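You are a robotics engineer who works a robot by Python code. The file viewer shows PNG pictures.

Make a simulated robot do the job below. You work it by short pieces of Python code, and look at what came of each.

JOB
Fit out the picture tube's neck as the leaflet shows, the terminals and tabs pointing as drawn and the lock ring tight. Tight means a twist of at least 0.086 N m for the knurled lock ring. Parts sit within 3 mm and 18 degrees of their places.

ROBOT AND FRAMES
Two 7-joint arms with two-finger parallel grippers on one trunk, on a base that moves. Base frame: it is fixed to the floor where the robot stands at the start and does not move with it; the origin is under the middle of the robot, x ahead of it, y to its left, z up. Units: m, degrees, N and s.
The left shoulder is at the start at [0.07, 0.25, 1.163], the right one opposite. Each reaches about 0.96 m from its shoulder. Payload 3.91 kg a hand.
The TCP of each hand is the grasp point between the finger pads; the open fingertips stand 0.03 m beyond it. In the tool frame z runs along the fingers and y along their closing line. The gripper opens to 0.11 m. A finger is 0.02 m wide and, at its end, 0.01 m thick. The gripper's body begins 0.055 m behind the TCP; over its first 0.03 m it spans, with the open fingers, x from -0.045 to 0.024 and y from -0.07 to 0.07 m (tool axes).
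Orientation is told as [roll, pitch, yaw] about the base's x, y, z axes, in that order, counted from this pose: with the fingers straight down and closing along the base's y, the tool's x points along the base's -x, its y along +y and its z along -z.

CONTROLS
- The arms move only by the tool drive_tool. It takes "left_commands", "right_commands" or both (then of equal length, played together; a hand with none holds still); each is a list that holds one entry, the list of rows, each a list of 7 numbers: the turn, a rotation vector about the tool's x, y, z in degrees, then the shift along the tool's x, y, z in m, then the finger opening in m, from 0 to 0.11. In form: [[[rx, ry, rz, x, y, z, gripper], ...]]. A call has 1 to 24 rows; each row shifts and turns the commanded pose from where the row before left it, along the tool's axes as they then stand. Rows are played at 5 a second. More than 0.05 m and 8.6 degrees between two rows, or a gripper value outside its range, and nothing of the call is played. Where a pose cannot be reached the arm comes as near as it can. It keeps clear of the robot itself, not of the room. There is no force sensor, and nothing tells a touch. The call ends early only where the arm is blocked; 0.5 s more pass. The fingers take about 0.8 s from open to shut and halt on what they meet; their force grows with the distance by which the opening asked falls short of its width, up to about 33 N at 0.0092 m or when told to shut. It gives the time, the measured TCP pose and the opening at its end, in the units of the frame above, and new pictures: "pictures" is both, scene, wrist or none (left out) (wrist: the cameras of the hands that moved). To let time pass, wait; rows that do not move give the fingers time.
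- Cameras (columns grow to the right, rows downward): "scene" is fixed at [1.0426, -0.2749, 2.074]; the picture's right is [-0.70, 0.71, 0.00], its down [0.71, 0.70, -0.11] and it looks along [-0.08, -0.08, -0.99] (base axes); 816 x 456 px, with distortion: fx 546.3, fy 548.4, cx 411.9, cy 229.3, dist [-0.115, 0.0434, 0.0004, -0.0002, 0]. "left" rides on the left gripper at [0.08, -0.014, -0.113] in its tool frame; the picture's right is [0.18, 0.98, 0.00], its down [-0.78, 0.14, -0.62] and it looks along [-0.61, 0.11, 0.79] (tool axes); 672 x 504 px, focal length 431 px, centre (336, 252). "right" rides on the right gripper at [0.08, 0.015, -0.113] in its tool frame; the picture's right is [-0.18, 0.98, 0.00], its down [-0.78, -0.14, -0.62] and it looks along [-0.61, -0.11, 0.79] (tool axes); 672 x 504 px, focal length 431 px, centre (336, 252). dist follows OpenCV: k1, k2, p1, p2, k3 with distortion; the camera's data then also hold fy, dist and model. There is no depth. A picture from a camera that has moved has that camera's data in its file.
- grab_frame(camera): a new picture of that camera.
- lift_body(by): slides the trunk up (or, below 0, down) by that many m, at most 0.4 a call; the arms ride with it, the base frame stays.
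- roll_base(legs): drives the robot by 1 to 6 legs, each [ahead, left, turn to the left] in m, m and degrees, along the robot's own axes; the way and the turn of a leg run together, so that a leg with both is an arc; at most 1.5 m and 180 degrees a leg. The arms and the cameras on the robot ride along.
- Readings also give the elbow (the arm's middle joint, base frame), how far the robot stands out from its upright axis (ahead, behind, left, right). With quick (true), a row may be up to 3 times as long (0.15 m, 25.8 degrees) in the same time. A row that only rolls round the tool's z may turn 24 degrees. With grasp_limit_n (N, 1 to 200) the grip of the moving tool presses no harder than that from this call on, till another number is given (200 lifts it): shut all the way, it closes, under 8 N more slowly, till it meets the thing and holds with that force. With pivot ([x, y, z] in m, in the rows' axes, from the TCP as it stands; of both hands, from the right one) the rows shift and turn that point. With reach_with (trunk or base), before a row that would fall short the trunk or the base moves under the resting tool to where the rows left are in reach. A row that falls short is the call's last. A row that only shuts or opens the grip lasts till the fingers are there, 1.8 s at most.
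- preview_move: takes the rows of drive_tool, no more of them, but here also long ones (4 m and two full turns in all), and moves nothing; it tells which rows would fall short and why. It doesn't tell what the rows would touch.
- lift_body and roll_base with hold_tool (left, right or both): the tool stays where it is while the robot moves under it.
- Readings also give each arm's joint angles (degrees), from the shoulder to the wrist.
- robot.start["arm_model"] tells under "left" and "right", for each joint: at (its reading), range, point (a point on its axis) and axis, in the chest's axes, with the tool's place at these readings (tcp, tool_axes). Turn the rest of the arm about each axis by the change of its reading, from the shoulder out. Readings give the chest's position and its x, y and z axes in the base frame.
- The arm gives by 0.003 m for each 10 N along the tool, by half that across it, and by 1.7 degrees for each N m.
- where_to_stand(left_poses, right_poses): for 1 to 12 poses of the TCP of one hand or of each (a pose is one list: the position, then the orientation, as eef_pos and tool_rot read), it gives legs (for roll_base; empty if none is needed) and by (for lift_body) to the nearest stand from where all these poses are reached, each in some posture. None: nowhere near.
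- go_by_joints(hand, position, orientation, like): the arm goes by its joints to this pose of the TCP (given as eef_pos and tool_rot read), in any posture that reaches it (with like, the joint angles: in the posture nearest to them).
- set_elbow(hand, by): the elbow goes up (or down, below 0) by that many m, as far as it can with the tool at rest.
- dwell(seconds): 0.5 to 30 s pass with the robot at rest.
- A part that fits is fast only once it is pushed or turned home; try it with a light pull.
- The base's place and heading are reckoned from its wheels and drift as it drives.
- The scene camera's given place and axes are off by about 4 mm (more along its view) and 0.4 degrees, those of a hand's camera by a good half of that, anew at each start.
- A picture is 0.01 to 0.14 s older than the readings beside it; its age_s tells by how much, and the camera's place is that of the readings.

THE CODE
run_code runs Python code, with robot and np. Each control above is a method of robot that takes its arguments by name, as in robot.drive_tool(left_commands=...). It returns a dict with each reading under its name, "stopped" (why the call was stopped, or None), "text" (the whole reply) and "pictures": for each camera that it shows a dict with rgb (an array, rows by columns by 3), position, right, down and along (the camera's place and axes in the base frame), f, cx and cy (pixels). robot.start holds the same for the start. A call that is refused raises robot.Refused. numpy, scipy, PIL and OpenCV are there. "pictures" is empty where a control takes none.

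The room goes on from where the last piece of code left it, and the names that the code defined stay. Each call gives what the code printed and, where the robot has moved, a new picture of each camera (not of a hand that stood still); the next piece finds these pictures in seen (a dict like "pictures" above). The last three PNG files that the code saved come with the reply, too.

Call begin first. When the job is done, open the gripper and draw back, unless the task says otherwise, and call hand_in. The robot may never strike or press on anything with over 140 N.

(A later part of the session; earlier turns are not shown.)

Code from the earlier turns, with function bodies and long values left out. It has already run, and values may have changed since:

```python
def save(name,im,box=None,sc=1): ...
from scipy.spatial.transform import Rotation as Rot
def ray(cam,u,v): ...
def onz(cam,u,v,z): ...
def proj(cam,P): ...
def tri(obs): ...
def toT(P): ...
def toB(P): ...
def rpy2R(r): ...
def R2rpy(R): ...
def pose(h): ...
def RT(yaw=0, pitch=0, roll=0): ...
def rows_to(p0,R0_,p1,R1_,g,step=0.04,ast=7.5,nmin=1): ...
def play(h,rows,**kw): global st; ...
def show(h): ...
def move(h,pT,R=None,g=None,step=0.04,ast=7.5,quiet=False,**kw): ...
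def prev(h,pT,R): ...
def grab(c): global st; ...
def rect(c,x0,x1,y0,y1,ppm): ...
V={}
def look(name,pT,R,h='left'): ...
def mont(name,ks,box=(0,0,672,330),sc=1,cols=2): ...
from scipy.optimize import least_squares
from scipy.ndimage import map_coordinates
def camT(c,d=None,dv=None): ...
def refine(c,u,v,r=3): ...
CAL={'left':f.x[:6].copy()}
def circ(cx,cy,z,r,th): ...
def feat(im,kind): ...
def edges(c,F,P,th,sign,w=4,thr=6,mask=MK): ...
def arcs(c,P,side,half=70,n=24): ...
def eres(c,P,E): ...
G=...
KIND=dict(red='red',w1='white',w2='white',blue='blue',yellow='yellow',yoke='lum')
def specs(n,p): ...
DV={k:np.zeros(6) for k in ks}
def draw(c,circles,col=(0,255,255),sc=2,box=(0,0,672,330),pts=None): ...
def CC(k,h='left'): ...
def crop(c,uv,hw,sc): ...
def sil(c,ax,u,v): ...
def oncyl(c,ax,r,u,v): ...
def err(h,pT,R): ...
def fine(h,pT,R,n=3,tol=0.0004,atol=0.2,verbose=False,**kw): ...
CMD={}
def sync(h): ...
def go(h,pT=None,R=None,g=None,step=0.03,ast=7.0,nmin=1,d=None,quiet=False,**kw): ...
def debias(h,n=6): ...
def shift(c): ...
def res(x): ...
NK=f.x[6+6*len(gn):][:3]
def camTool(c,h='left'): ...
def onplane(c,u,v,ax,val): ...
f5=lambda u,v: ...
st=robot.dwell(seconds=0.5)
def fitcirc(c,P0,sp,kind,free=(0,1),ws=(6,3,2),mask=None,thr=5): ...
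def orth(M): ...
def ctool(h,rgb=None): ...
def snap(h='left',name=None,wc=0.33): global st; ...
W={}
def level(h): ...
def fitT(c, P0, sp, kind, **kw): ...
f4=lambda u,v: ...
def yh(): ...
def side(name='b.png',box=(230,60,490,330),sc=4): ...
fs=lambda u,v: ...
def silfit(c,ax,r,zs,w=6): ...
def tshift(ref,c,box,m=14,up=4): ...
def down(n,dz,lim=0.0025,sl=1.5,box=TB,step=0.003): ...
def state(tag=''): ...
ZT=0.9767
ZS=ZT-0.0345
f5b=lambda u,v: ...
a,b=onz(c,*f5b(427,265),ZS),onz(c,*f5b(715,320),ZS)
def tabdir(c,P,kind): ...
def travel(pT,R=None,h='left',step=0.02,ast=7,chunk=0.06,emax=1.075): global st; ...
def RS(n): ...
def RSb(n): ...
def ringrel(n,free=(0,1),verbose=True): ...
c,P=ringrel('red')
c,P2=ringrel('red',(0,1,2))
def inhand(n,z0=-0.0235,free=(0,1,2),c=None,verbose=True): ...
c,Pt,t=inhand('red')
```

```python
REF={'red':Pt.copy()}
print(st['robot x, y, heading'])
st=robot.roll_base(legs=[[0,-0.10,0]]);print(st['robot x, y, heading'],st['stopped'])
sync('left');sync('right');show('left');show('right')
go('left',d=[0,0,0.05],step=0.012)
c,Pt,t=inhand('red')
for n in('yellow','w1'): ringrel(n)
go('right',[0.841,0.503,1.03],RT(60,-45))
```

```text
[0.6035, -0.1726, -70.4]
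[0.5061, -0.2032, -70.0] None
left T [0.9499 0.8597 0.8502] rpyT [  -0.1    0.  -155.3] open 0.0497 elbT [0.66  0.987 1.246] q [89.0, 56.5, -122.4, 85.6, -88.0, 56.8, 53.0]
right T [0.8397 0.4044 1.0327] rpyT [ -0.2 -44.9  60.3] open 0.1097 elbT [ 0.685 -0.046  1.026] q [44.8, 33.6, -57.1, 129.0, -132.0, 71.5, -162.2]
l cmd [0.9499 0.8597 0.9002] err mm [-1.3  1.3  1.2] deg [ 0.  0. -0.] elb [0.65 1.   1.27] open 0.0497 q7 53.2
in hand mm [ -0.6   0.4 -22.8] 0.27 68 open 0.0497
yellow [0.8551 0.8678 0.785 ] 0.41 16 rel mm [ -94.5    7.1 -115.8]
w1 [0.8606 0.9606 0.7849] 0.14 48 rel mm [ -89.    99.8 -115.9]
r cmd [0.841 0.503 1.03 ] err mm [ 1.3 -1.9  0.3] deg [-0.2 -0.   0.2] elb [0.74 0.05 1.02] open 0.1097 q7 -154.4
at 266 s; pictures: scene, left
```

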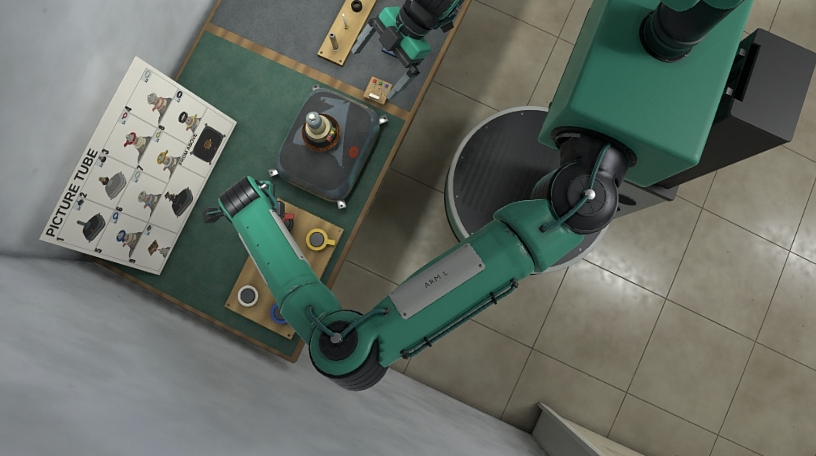

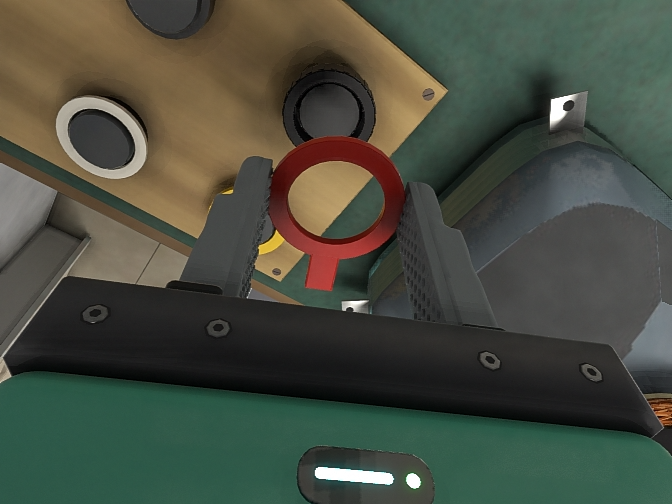

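```python
def toneck(yaw,z=1.055):
    p=CMD['left'][0]
    R=RT(yaw)
    rv=Rot.from_matrix(CMD['left'][1].T@R).as_rotvec()
    travel([p[0],min(p[1],0.88),1.0],CMD['left'][1]@Rot.from_rotvec(rv*0.4).as_matrix(),step=0.02,ast=6,chunk=0.2)
    travel([0.93,0.78,1.07],CMD['left'][1]@Rot.from_rotvec(rv*0.4).as_matrix(),step=0.02,ast=6,chunk=0.2)
    travel([NK[0],NK[1],1.07],R,step=0.02,ast=6,chunk=0.2)
    go('left',[NK[0],NK[1],z],step=0.008);level('left')
toneck(88.5)
c,Pt,t=inhand('red')
def neckdraw(c,N,name='a.png',extra=[],box=(230,40,450,290),sc=5):
    save(name,draw(c,[(N[0],N[1],NK[2],0.005),(N[0],N[1],1.001,0.0145),(N[0],N[1],ZT,0.0168),(N[0],N[1],ZS,0.025)]+extra,sc=sc,box=box))
neckdraw(c,NK)
cr=side()
```

```text
l cmd [0.9499 0.8597 1.    ] err mm [-1.5  0.5 -0.6] deg [0.1 0.1 0.2] elb [0.62 1.01 1.29] open 0.0497 q7 6.9
l cmd [0.93 0.78 1.07] err mm [-1.2 -2.4  2.2] deg [ 0.  -0.1  0.2] elb [0.63 1.   1.33] open 0.0497 q7 -27.3
l cmd [0.9261 0.6501 1.07  ] err mm [-0.4 -1.1  0.5] deg [0.2 0.1 0.1] elb [0.71 0.94 1.34] open 0.0497 q7 -34.5
l cmd [0.9261 0.6501 1.055 ] err mm [ 0.1 -1.1  0.9] deg [0.2 0.1 0.2] elb [0.71 0.94 1.33] open 0.0497 q7 -34.2
in hand mm [ -1.    0.4 -23.4] 0.17 68 open 0.0497
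at 277 s; pictures: scene, left, a.png, b.png
```

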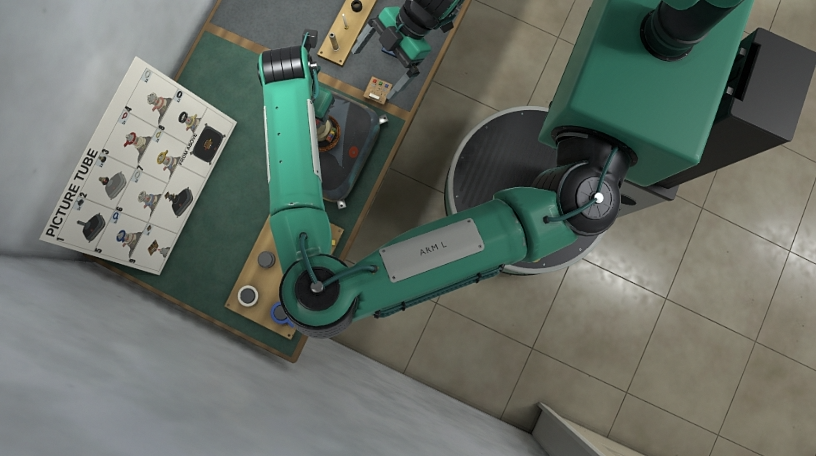

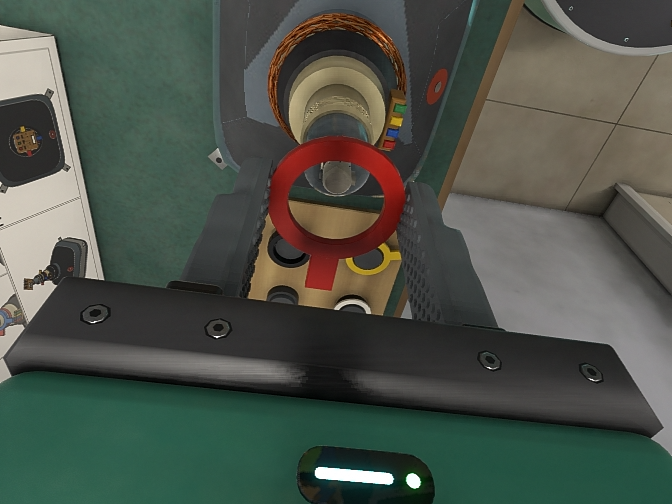

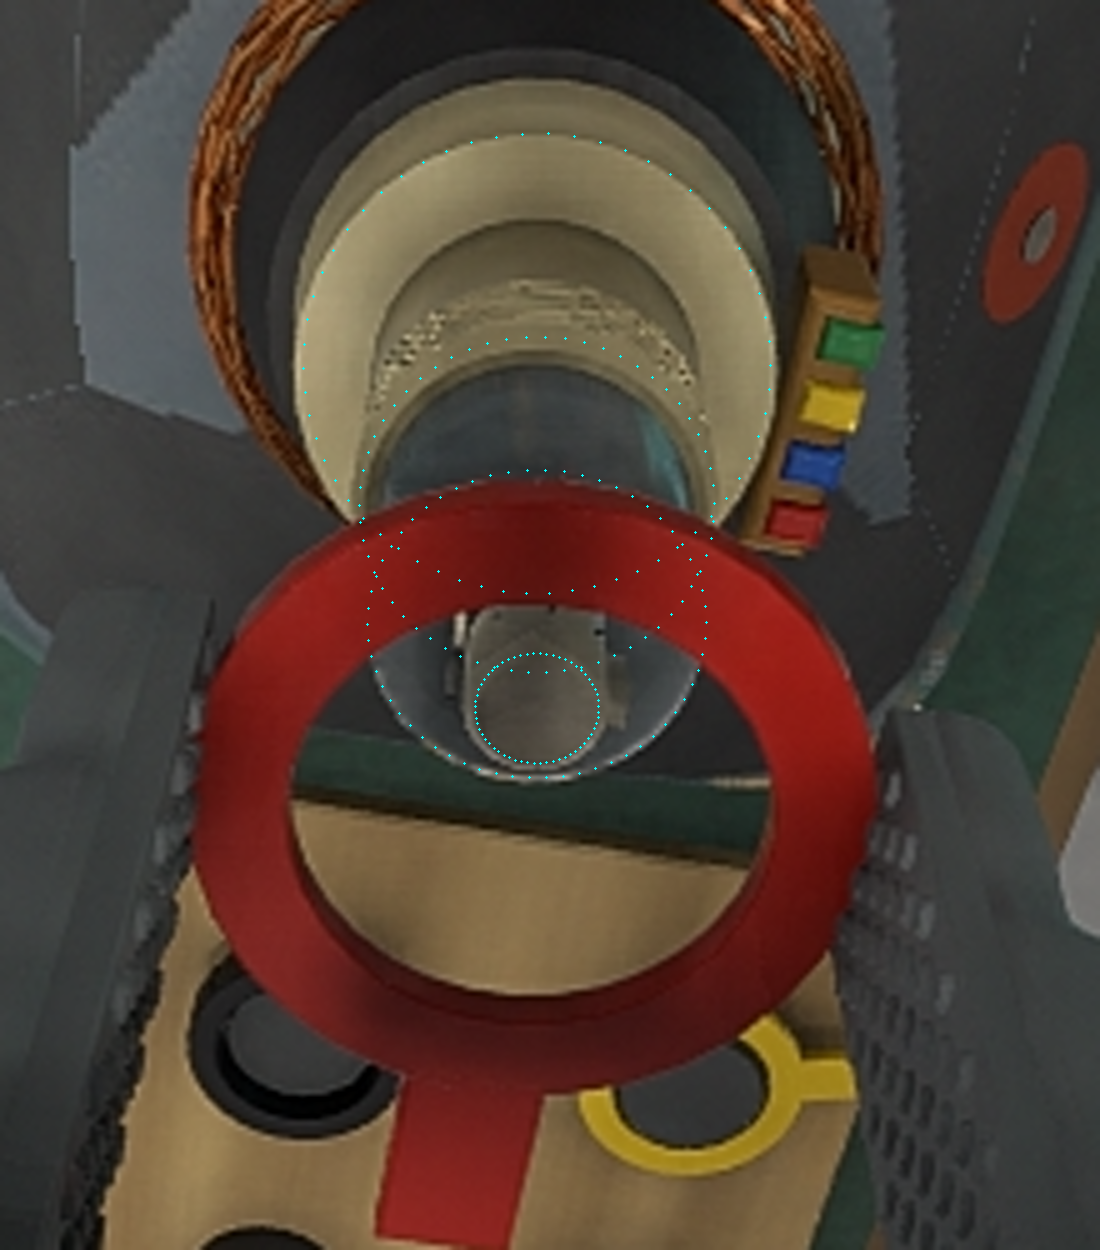

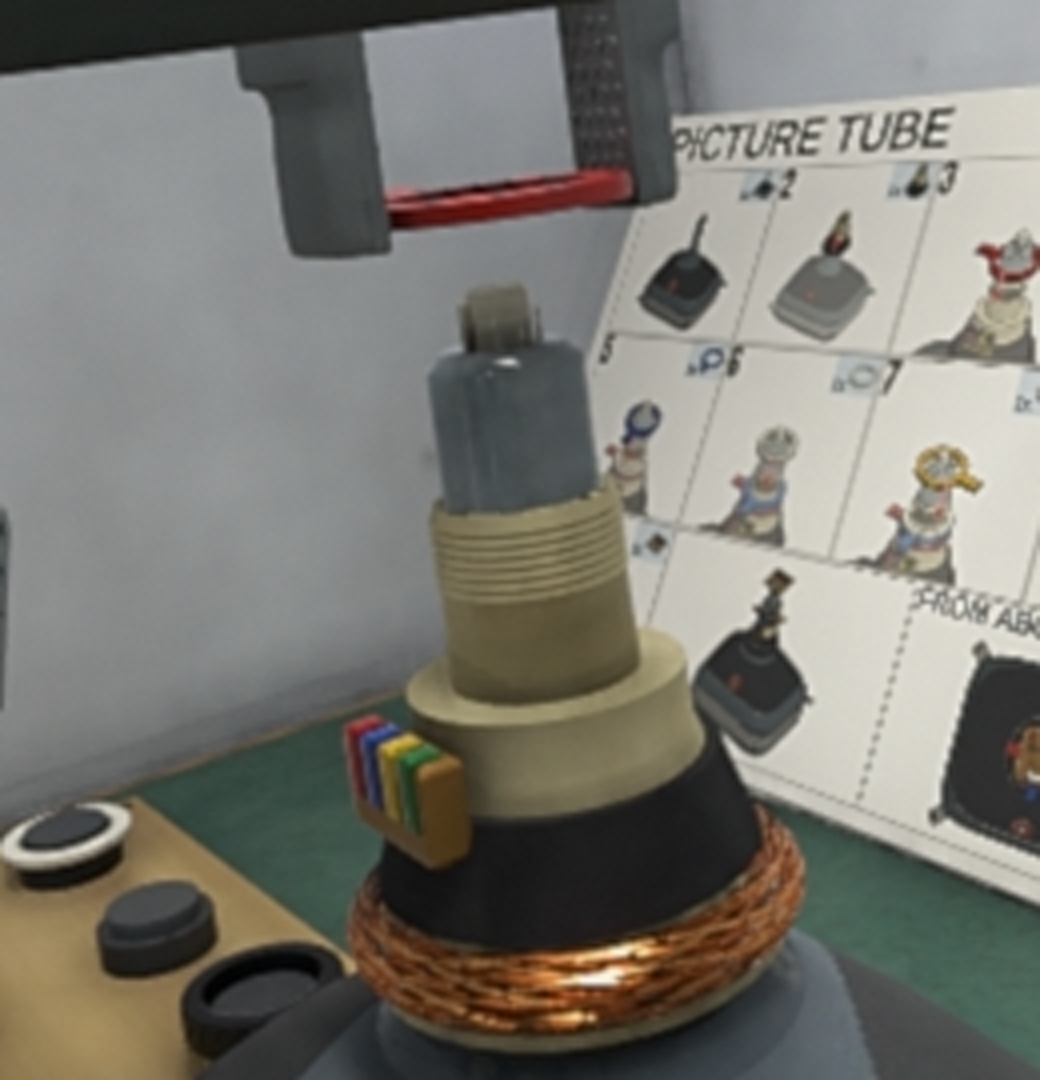

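```python
W['rd1']=c
f5c=lambda u,v:(u/5+230-0.4,v/5+40-0.4)
Ns={'rd1':onz(c,*f5c(537,711),NK[2]),'yk1':onz(W['yk1'],*f5b(519,887),NK[2])}
print(Ns)
def cream(im):
    f=im.astype(float);return 40*np.log((f[...,0]+f[...,1])/2+8)
_feat=feat
def feat(im,kind):
    if kind=='log': return cream(im)
    if kind=='warm':
        f=im.astype(float)+6;return 100*(f[...,0]-f[...,2])/(f[...,0]+f[...,2])
    return _feat(im,kind)
def collar_arcs(c,P,half=85,skip=()):
    th=arcs(c,P,'near',half,50);ok=np.ones(len(th),bool)
    for a,w in ((177,38),)+tuple(skip): ok&=abs((np.degrees(th)-a+180)%360-180)>w
    return th[ok]
for k,N in Ns.items():
    cc=W[k];F=feat(cc['rgb'],'warm');x=np.array([0.0278,0.924])
    for w in(6,3,2):
        Q=(N[0],N[1],x[1],x[0]);E=edges(cc,F,Q,collar_arcs(cc,Q),1,w,2,None)
        f=least_squares(lambda x:eres(cc,(N[0],N[1],x[1],x[0]),E),x,loss='cauchy',f_scale=0.5,x_scale=0.001);x=f.x
    print(k,x,np.median(abs(f.fun)),len(E))
    for r_,z_ in((0.0275,0.923),(0.027,0.924)):
        print(fitcirc(cc,[N[0],N[1],z_],[(0,r_,collar_arcs(cc,Q),1)],'warm',thr=2),N)
save('a.png',draw(cc,[Q],sc=5,box=(230,0,450,210)))
```

```text
{'rd1': array([0.9261, 0.6502, 1.0147]), 'yk1': array([0.9264, 0.6515, 1.0147])}
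rd1 [0.0278 0.9292] 0.15757702709984603 43
(array([0.9263, 0.6513, 0.923 ]), 0.28, 43) [0.9261 0.6502 1.0147]
(array([0.9265, 0.6505, 0.924 ]), 0.37, 43) [0.9261 0.6502 1.0147]
yk1 [0.0278 0.929 ] 0.2820019040207502 29
(array([0.9265, 0.652 , 0.923 ]), 0.47, 28) [0.9264 0.6515 1.0147]
(array([0.9257, 0.6521, 0.924 ]), 0.59, 25) [0.9264 0.6515 1.0147]
at 277 s; pictures: a.png
```

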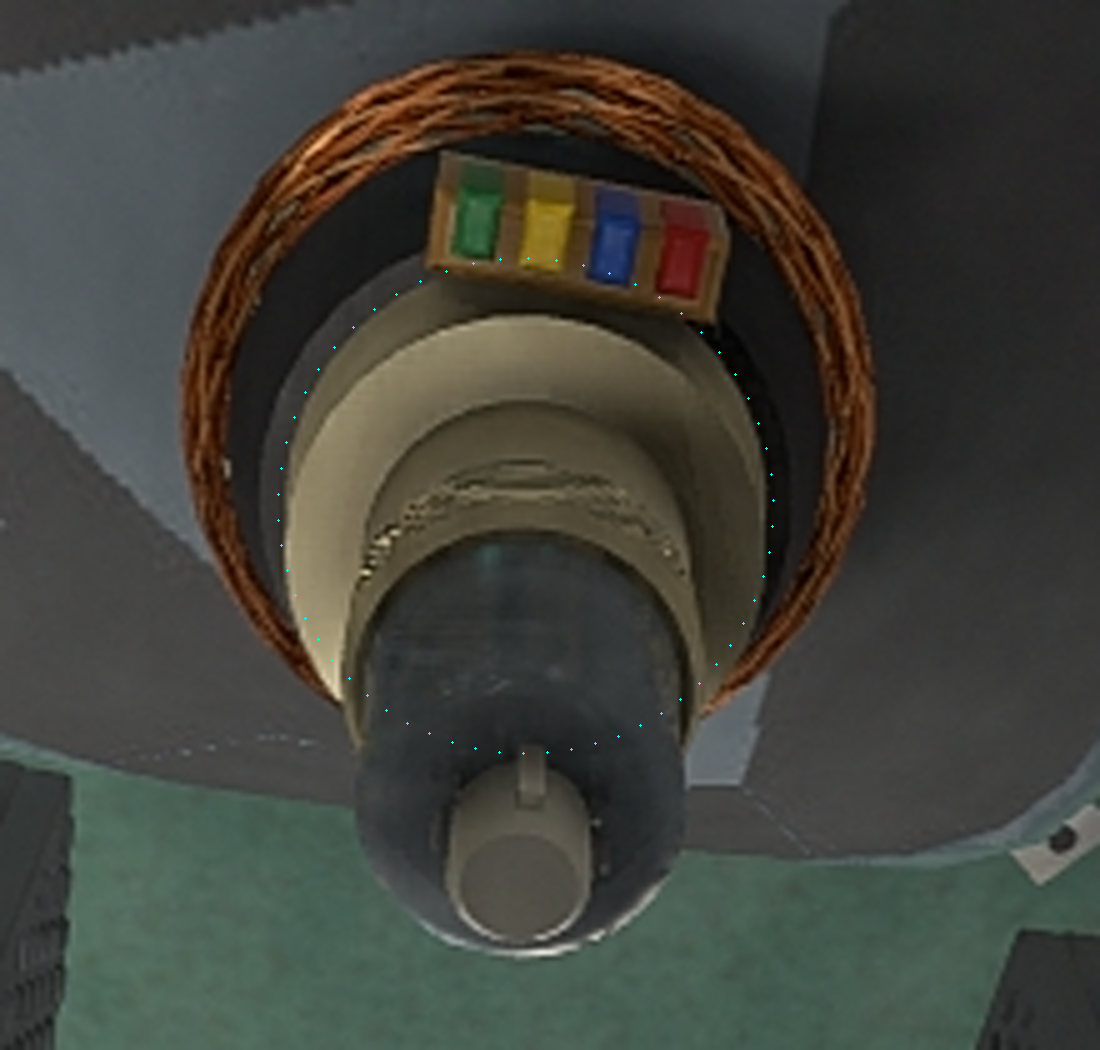

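```python
SKIP=[]
def neckfit(c,N0=None):
    N0=NK if N0 is None else N0
    Q=(N0[0],N0[1],0.929,0.0278)
    P,q,m=fitcirc(c,Q[:3],[(0,0.0278,collar_arcs(c,Q,80,SKIP),1)],'warm',thr=2,ws=(7,3,2))
    return P,q,m
def ringw(c,Pt): return c['tcp']+c['R']@(Pt*[1,-1,-1])
def offs(n,Pt=None,pic=False):
    c,P2,t=inhand(n,z0=REF[n][2],verbose=False)
    if Pt is None: Pt=REF[n]
    N,q,m=neckfit(c);w=ringw(c,Pt);d=(N-w)[:2]
    print('ring z %.4f'%w[2],'neck',N[:2],q,m,'off mm',(d*1000).round(1),'in hand',(P2*1000).round(1),'err',((c['tcp']-CMD['left'][0])*1000).round(1),err('left',*CMD['left'])[1].round(1))
    if pic: neckdraw(c,N,extra=[(N[0],N[1],0.929,0.0278)],box=(220,50,460,310))
    return c,d,w
REF['red']=np.array([-0.001,0.0003,-0.0234])
c,d,w=offs('red')
go('left',d=[*d,-0.025],step=0.008,quiet=True)
c,d,w=offs('red')
go('left',d=[*d,0.985-w[2]],step=0.006,quiet=True)
c,d,w=offs('red',pic=True)
cr=side()
```

```text
ring z 1.0324 neck [0.9263 0.6503] 0.09 45 off mm [-0.3 -0. ] in hand [ -1.    0.4 -23.4] err [ 0.2 -0.8  0.8] [0.2 0.1 0.1]
ring z 1.0078 neck [0.9265 0.6498] 0.12 45 off mm [-0.1 -0.9] in hand [ -1.    0.4 -23.5] err [ 0.5 -0.5  1.2] [0.2 0.1 0.1]
ring z 0.9860 neck [0.9268 0.6494] 0.12 45 off mm [-0.5  1.2] in hand [ -0.9   0.4 -23.3] err [ 1.2 -2.1  2.2] [0.2 0.1 0.1]
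at 281 s; pictures: scene, left, a.png, b.png
```

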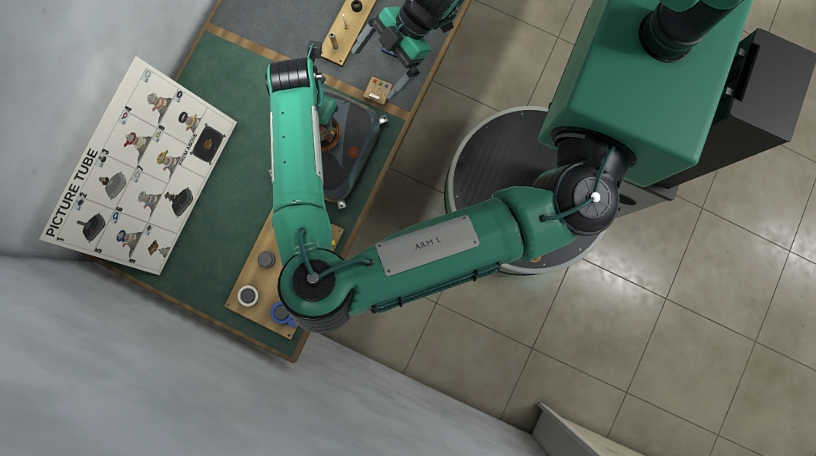

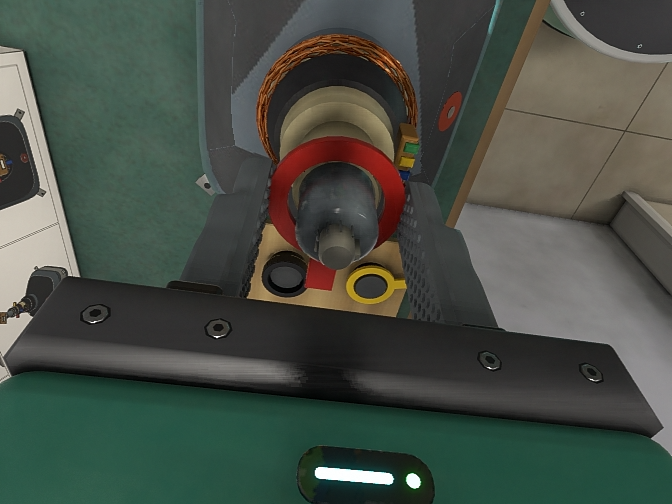

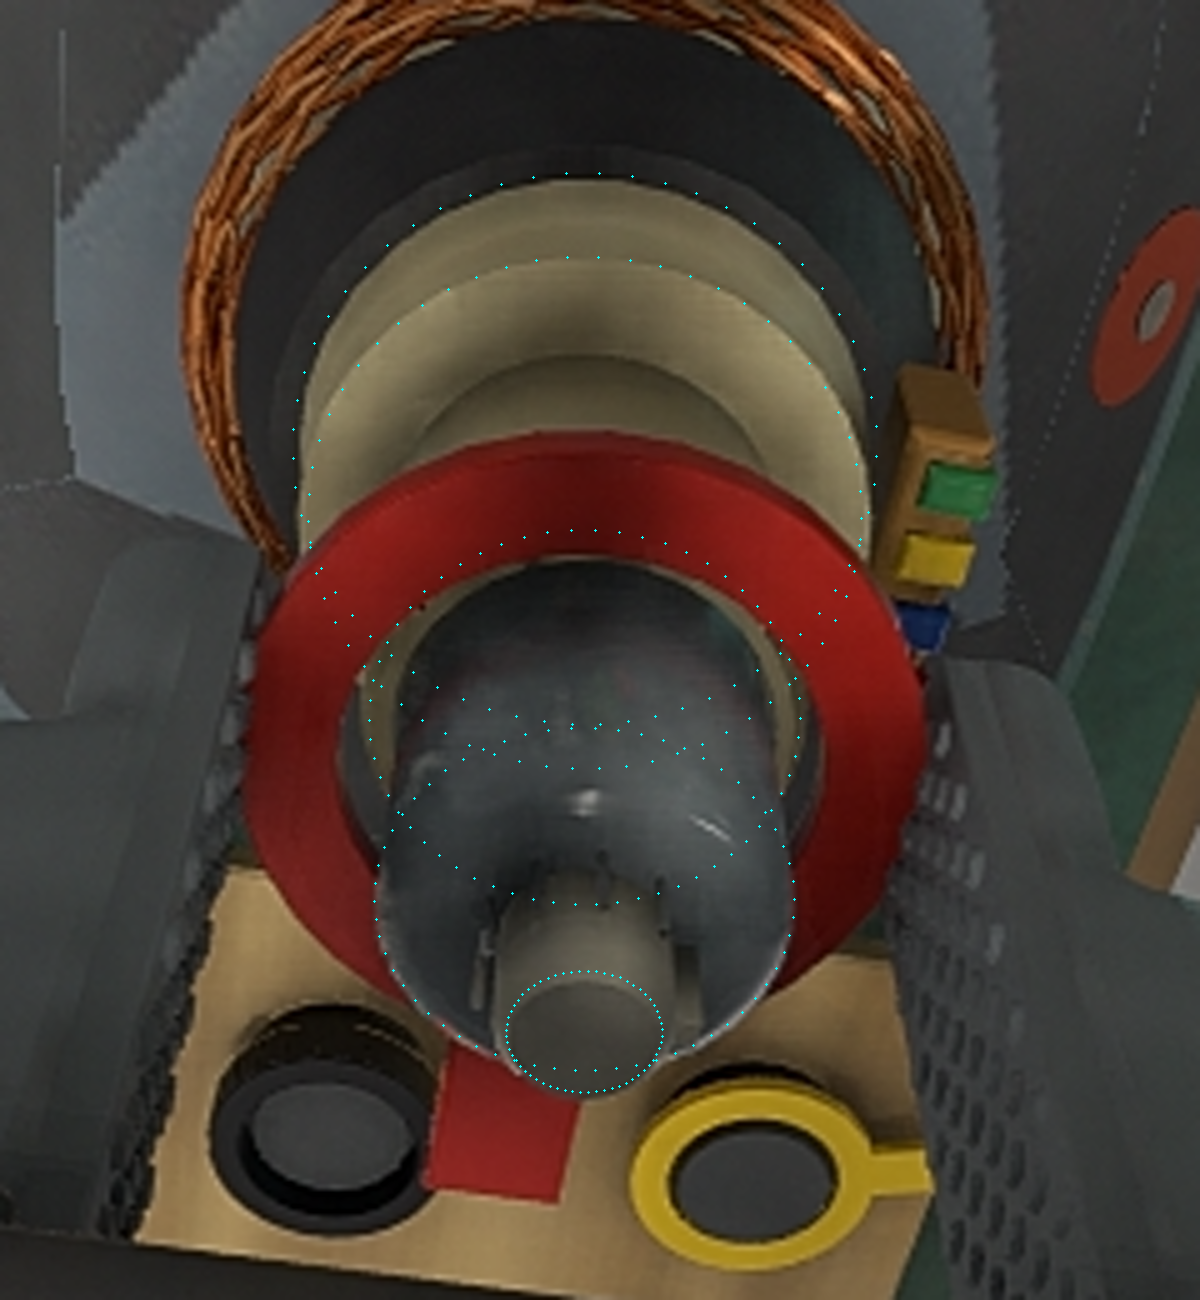

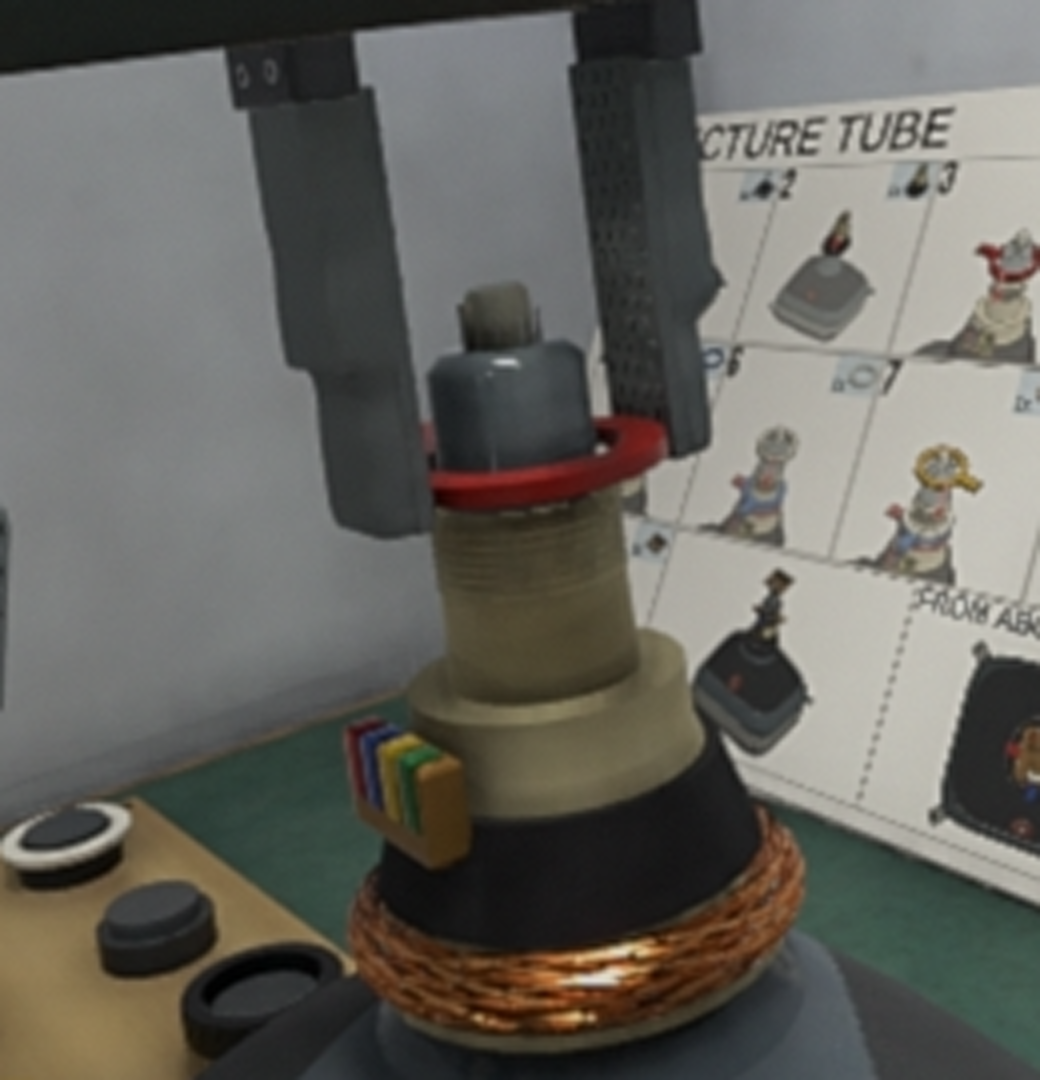

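```python
def ringedges(c,n):
    """edge offsets (px) of the held ring's near outer and inner edge against its reference place"""
    t=dict(c['tool']);Fl=np.diag([1,-1,-1.])
    for k in('position','right','down','along'): t[k]=Fl@t[k]
    P=REF[n];F=feat(c['rgb'],KIND[n]);o=[]
    for s_ in RSb(n)[1:]:
        Q=(P[0],P[1],P[2]+s_[0],s_[1]);E=edges(t,F,Q,arcs(t,Q,'near',35),s_[3],8,4,None)
        o.append(round(float(np.median(eres(t,Q,E))),1) if len(E) else None)
    return o
def slide(n,zs,gain=0.0,lim=0.003):
    for z in zs:
        dz=z-(CMD['left'][0][2]+REF[n][2]+ZB)
        go('left',d=[0,0,dz],step=0.003,quiet=True)
        c,d,w=offs(n);e=ringedges(c,n);print('   edges',e)
        if st['stopped'] or (c['tcp']-CMD['left'][0])[2]>lim+ZB or any(x is None or abs(x)>2 for x in e): print('CHECK');return False
        if gain and np.linalg.norm(d)>0.0004: go('left',d=[*(gain*d),0],quiet=True)
    return True
ZB=0.001
go('left',d=[-0.0003,0.0009,0],quiet=True)
c,d,w=offs('red');print(ringedges(c,'red'))
ok=slide('red',[0.983,0.980,0.977,0.974,0.968],gain=0.5)
cr=side()
```

```text
ring z 0.9847 neck [0.9264 0.65  ] 0.22 45 off mm [-0.2 -0.4] in hand [ -0.9   0.4 -23.4] err [ 0.8 -0.8  0.9] [0.2 0.1 0.1]
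[-0.2, -0.2]
ring z 0.9822 neck [0.9261 0.65  ] 0.26 44 off mm [ 0.1 -0.3] in hand [ -0.9   0.4 -23.3] err [ 0.3 -0.9  0.2] [0.2 0.1 0.1]
   edges [-0.1, -0.5]
ring z 0.9798 neck [0.9266 0.6497] 0.17 45 off mm [-0.1 -0.7] in hand [ -0.9   0.4 -23.4] err [ 0.9 -0.7  0.8] [0.2 0.1 0.1]
   edges [-0.1, -0.3]
ring z 0.9771 neck [0.9267 0.6499] 0.18 45 off mm [-0.  -0.2] in hand [ -0.9   0.4 -23.3] err [ 1.  -0.7  1.1] [0.2 0.1 0.1]
   edges [-0.1, -0.3]
ring z 0.9745 neck [0.9269 0.6499] 0.16 44 off mm [ 0.6 -0.3] in hand [ -0.9   0.4 -23.3] err [ 0.6 -0.6  1.5] [0.2 0.1 0.1]
   edges [-0.2, -0.1]
ring z 0.9677 neck [0.9262 0.6498] 0.21 44 off mm [-0.1 -0.1] in hand [ -0.8   0.4 -23.2] err [ 0.3 -0.7  0.7] [0.2 0.1 0.2]
   edges [-0.2, -0.3]
at 289 s; pictures: scene, left, b.png
```

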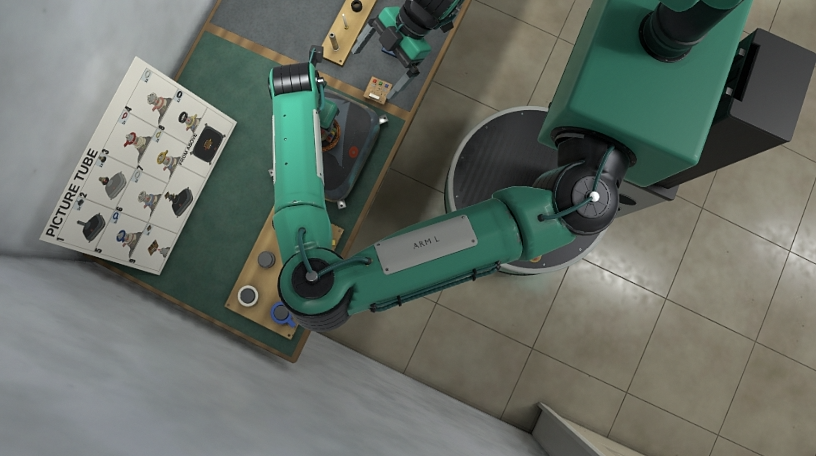

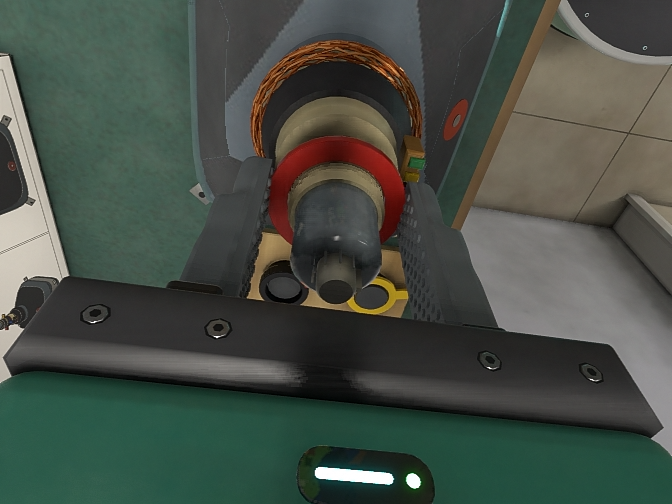

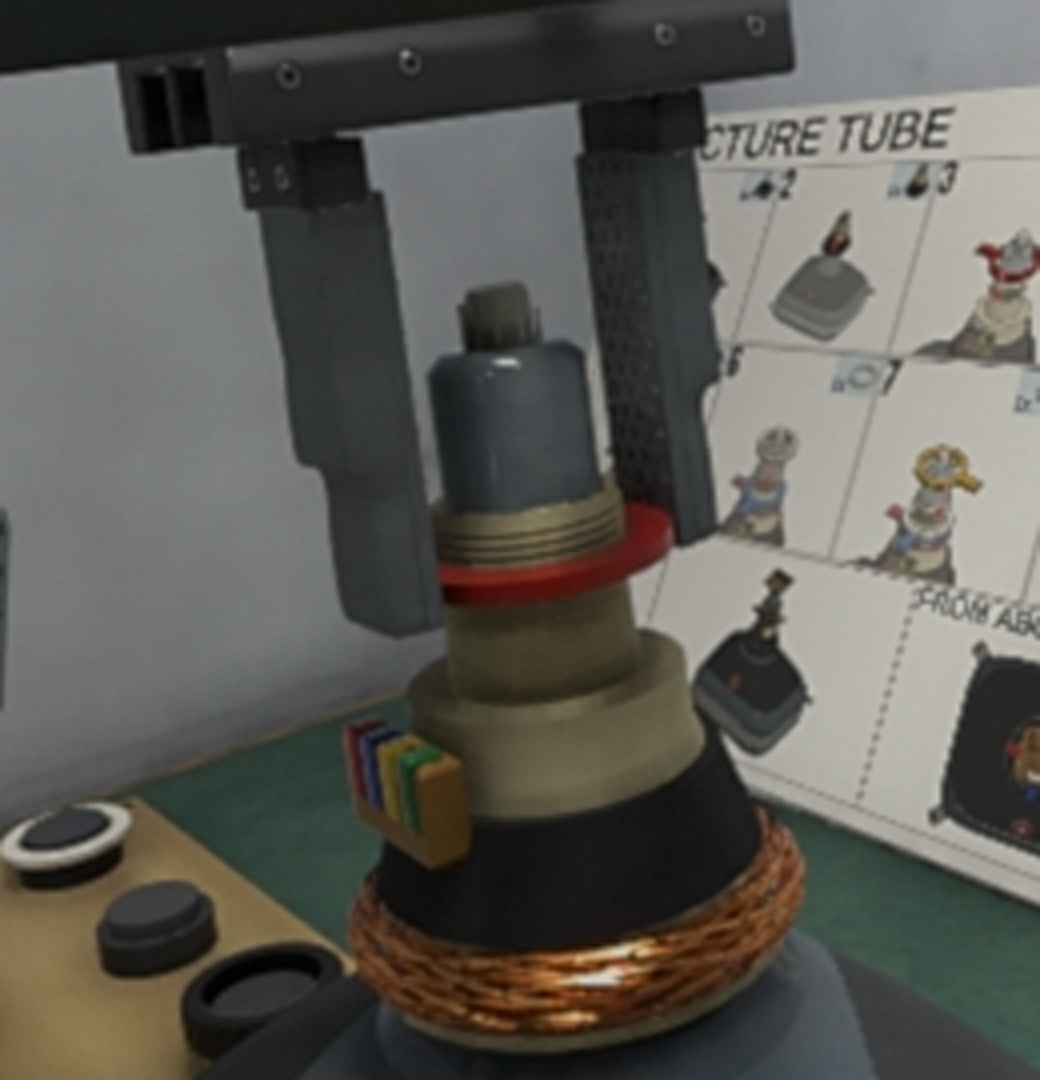

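```python
ok=slide('red',[0.958,0.953,0.950])
go('left',g=0.060);go('left',nmin=2,quiet=True)
go('left',d=[0,0,0.02],step=0.007)
c=snap();cr=side()
N,q,m=neckfit(c);print(N,q)
def onstack(n,z,c=None,sp=None):
    if c is None: c=snap()
    N,q,m=neckfit(c)
    sp=[(0,0.018,'near',-1,80)]+([(0,0.0244,'near',1,80)] if n[0]=='w' else [(-0.0037,0.0255,'near',1,80)])
    P,q,m=fitcirc(c,[N[0],N[1],z],sp,KIND[n],free=(0,1,2),ws=(5,3,2));print(n,'at',P,'off axis mm',((P-N)[:2]*1000).round(1),q,m)
    return P,N
P,N=onstack('red',0.9462,c)
neckdraw(c,N,extra=[(*P,0.018),(*P,0.0255)],box=(220,50,460,310))
```

```text
ring z 0.9571 neck [0.9268 0.6495] 0.25 44 off mm [ 0.4 -0.4] in hand [ -0.9   0.3 -23.2] err [ 0.4 -0.7  0.1] [0.2 0.1 0.1]
   edges [-0.1, -0.1]
ring z 0.9530 neck [0.926  0.6501] 0.17 44 off mm [-0.3  0. ] in hand [ -0.8   0.4 -23.1] err [ 0.2 -0.5  1. ] [0.2 0.1 0.1]
   edges [-0.1, -0.2]
ring z 0.9496 neck [0.9264 0.6491] 0.25 42 off mm [ 0.3 -1.5] in hand [ -0.9   0.3 -23.3] err [ 0.1 -0.   0.6] [0.2 0.1 0.1]
   edges [-0.1, -0.6]
l cmd [0.9257 0.6496 0.9724] err mm [0.2 0.2 0.9] deg [-0.4 -0.1  0. ] elb [0.72 0.94 1.29] open 0.0592 q7 -33.2
l cmd [0.9257 0.6496 0.9924] err mm [ 0.4 -0.8 -0.1] deg [-0.4 -0.1  0.1] elb [0.72 0.94 1.3 ] open 0.0592 q7 -33.4
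[0.9257 0.6495 0.929 ] 0.24
red at [0.9256 0.6512 0.9452] off axis mm [-0.1  1.7] 0.24 48
at 297 s; pictures: scene, left, b.png, a.png
```

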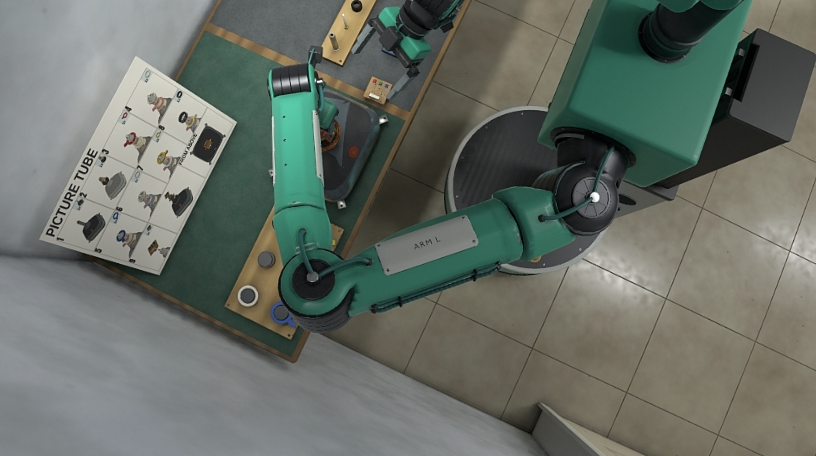

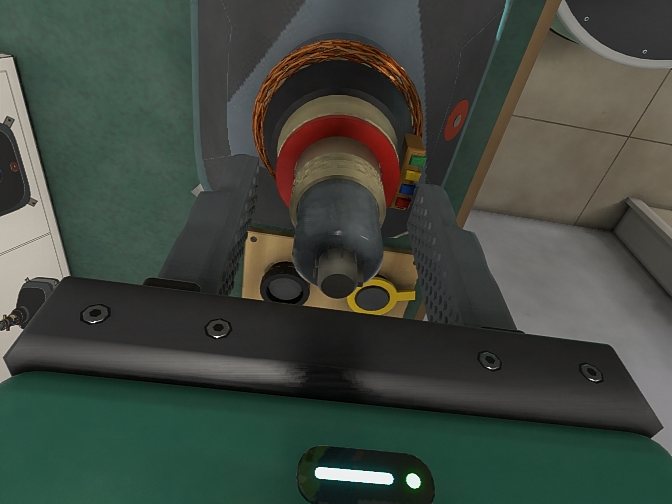

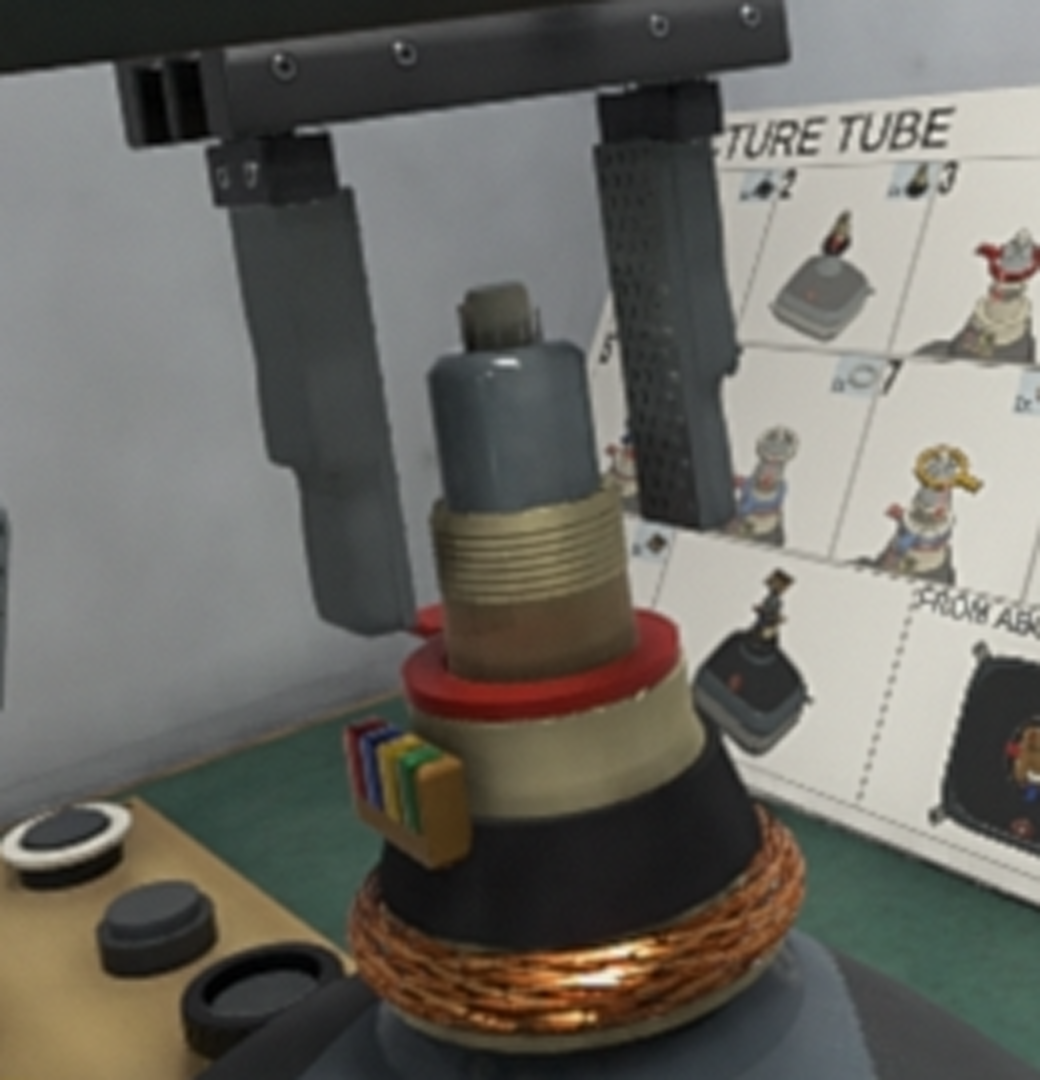

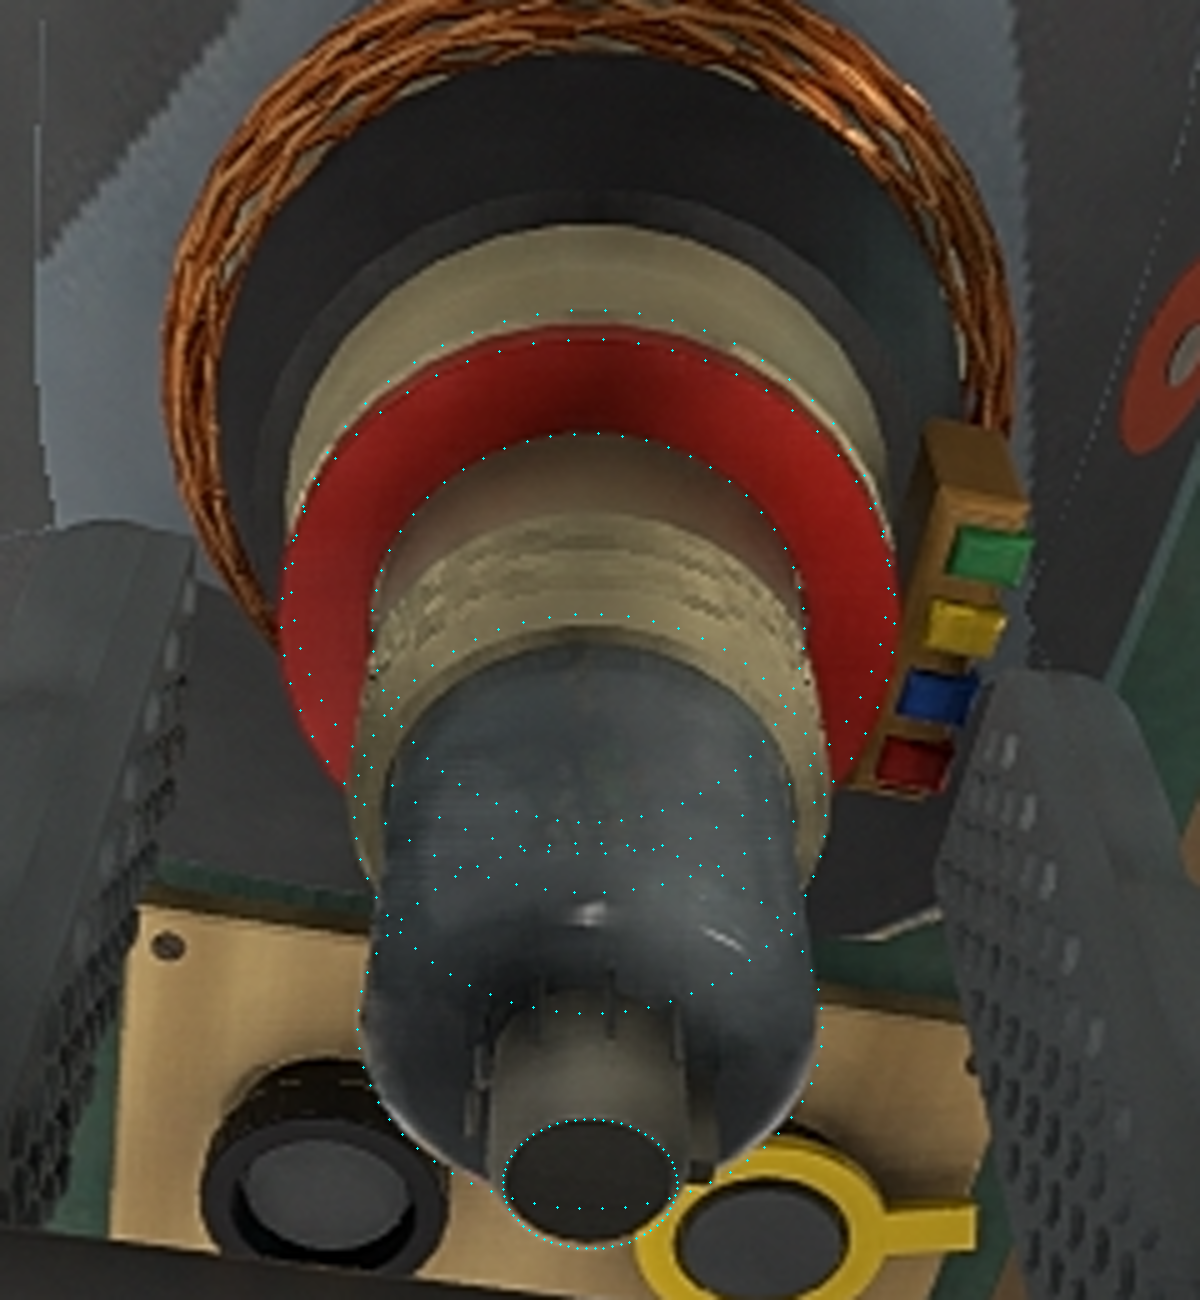

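```python
def press(ztop,depth=0.003,g=0.040):
    go('left',g=g,quiet=True)
    z=ztop+0.03-ZB
    go('left',d=[0,0,z+0.003-CMD['left'][0][2]],step=0.005,quiet=True);c0=snap()
    go('left',d=[0,0,-0.003-depth],step=0.0015,quiet=True);c=snap()
    print('press: free err',((c0['tcp'][2]-z-0.003)*1000).round(1),'tips stop at %.4f'%(c['tcp'][2]-0.03),'err',((c['tcp']-CMD['left'][0])*1000).round(1),err('left',*CMD['left'])[1].round(1))
    go('left',d=[0,0,0.004+depth],step=0.003,quiet=True)
    go('left',g=0.066,quiet=True)
    return c
go('left',d=[0.0003,0,0],quiet=True)
press(0.9462)
go('left',[NK[0],NK[1],1.07],step=0.02)
go('left',R=RT(178.5));c=snap()
P,N=onstack('red',0.9462,c);print('tab',tabdir(c,P,'red'))
cr=side()
```

```text
press: free err 1.3 tips stop at 0.9475 err [ 1.1 -0.4  5.3] [ 0.  -0.  -0.1]
l cmd [0.9261 0.6501 1.07  ] err mm [-0.5 -0.2  0.6] deg [-0.2  0.  -0.1] elb [0.7  0.94 1.34] open 0.0659 q7 -34.7
l cmd [0.9261 0.6501 1.07  ] err mm [-0.3  0.3  0.7] deg [-0.2 -0.2 -0. ] elb [0.7  0.94 1.35] open 0.0659 q7 54.9
red at [0.927  0.6515 0.95  ] off axis mm [0.6 0.9] 0.16 45
tab 86.25
at 308 s; pictures: scene, left, b.png
```

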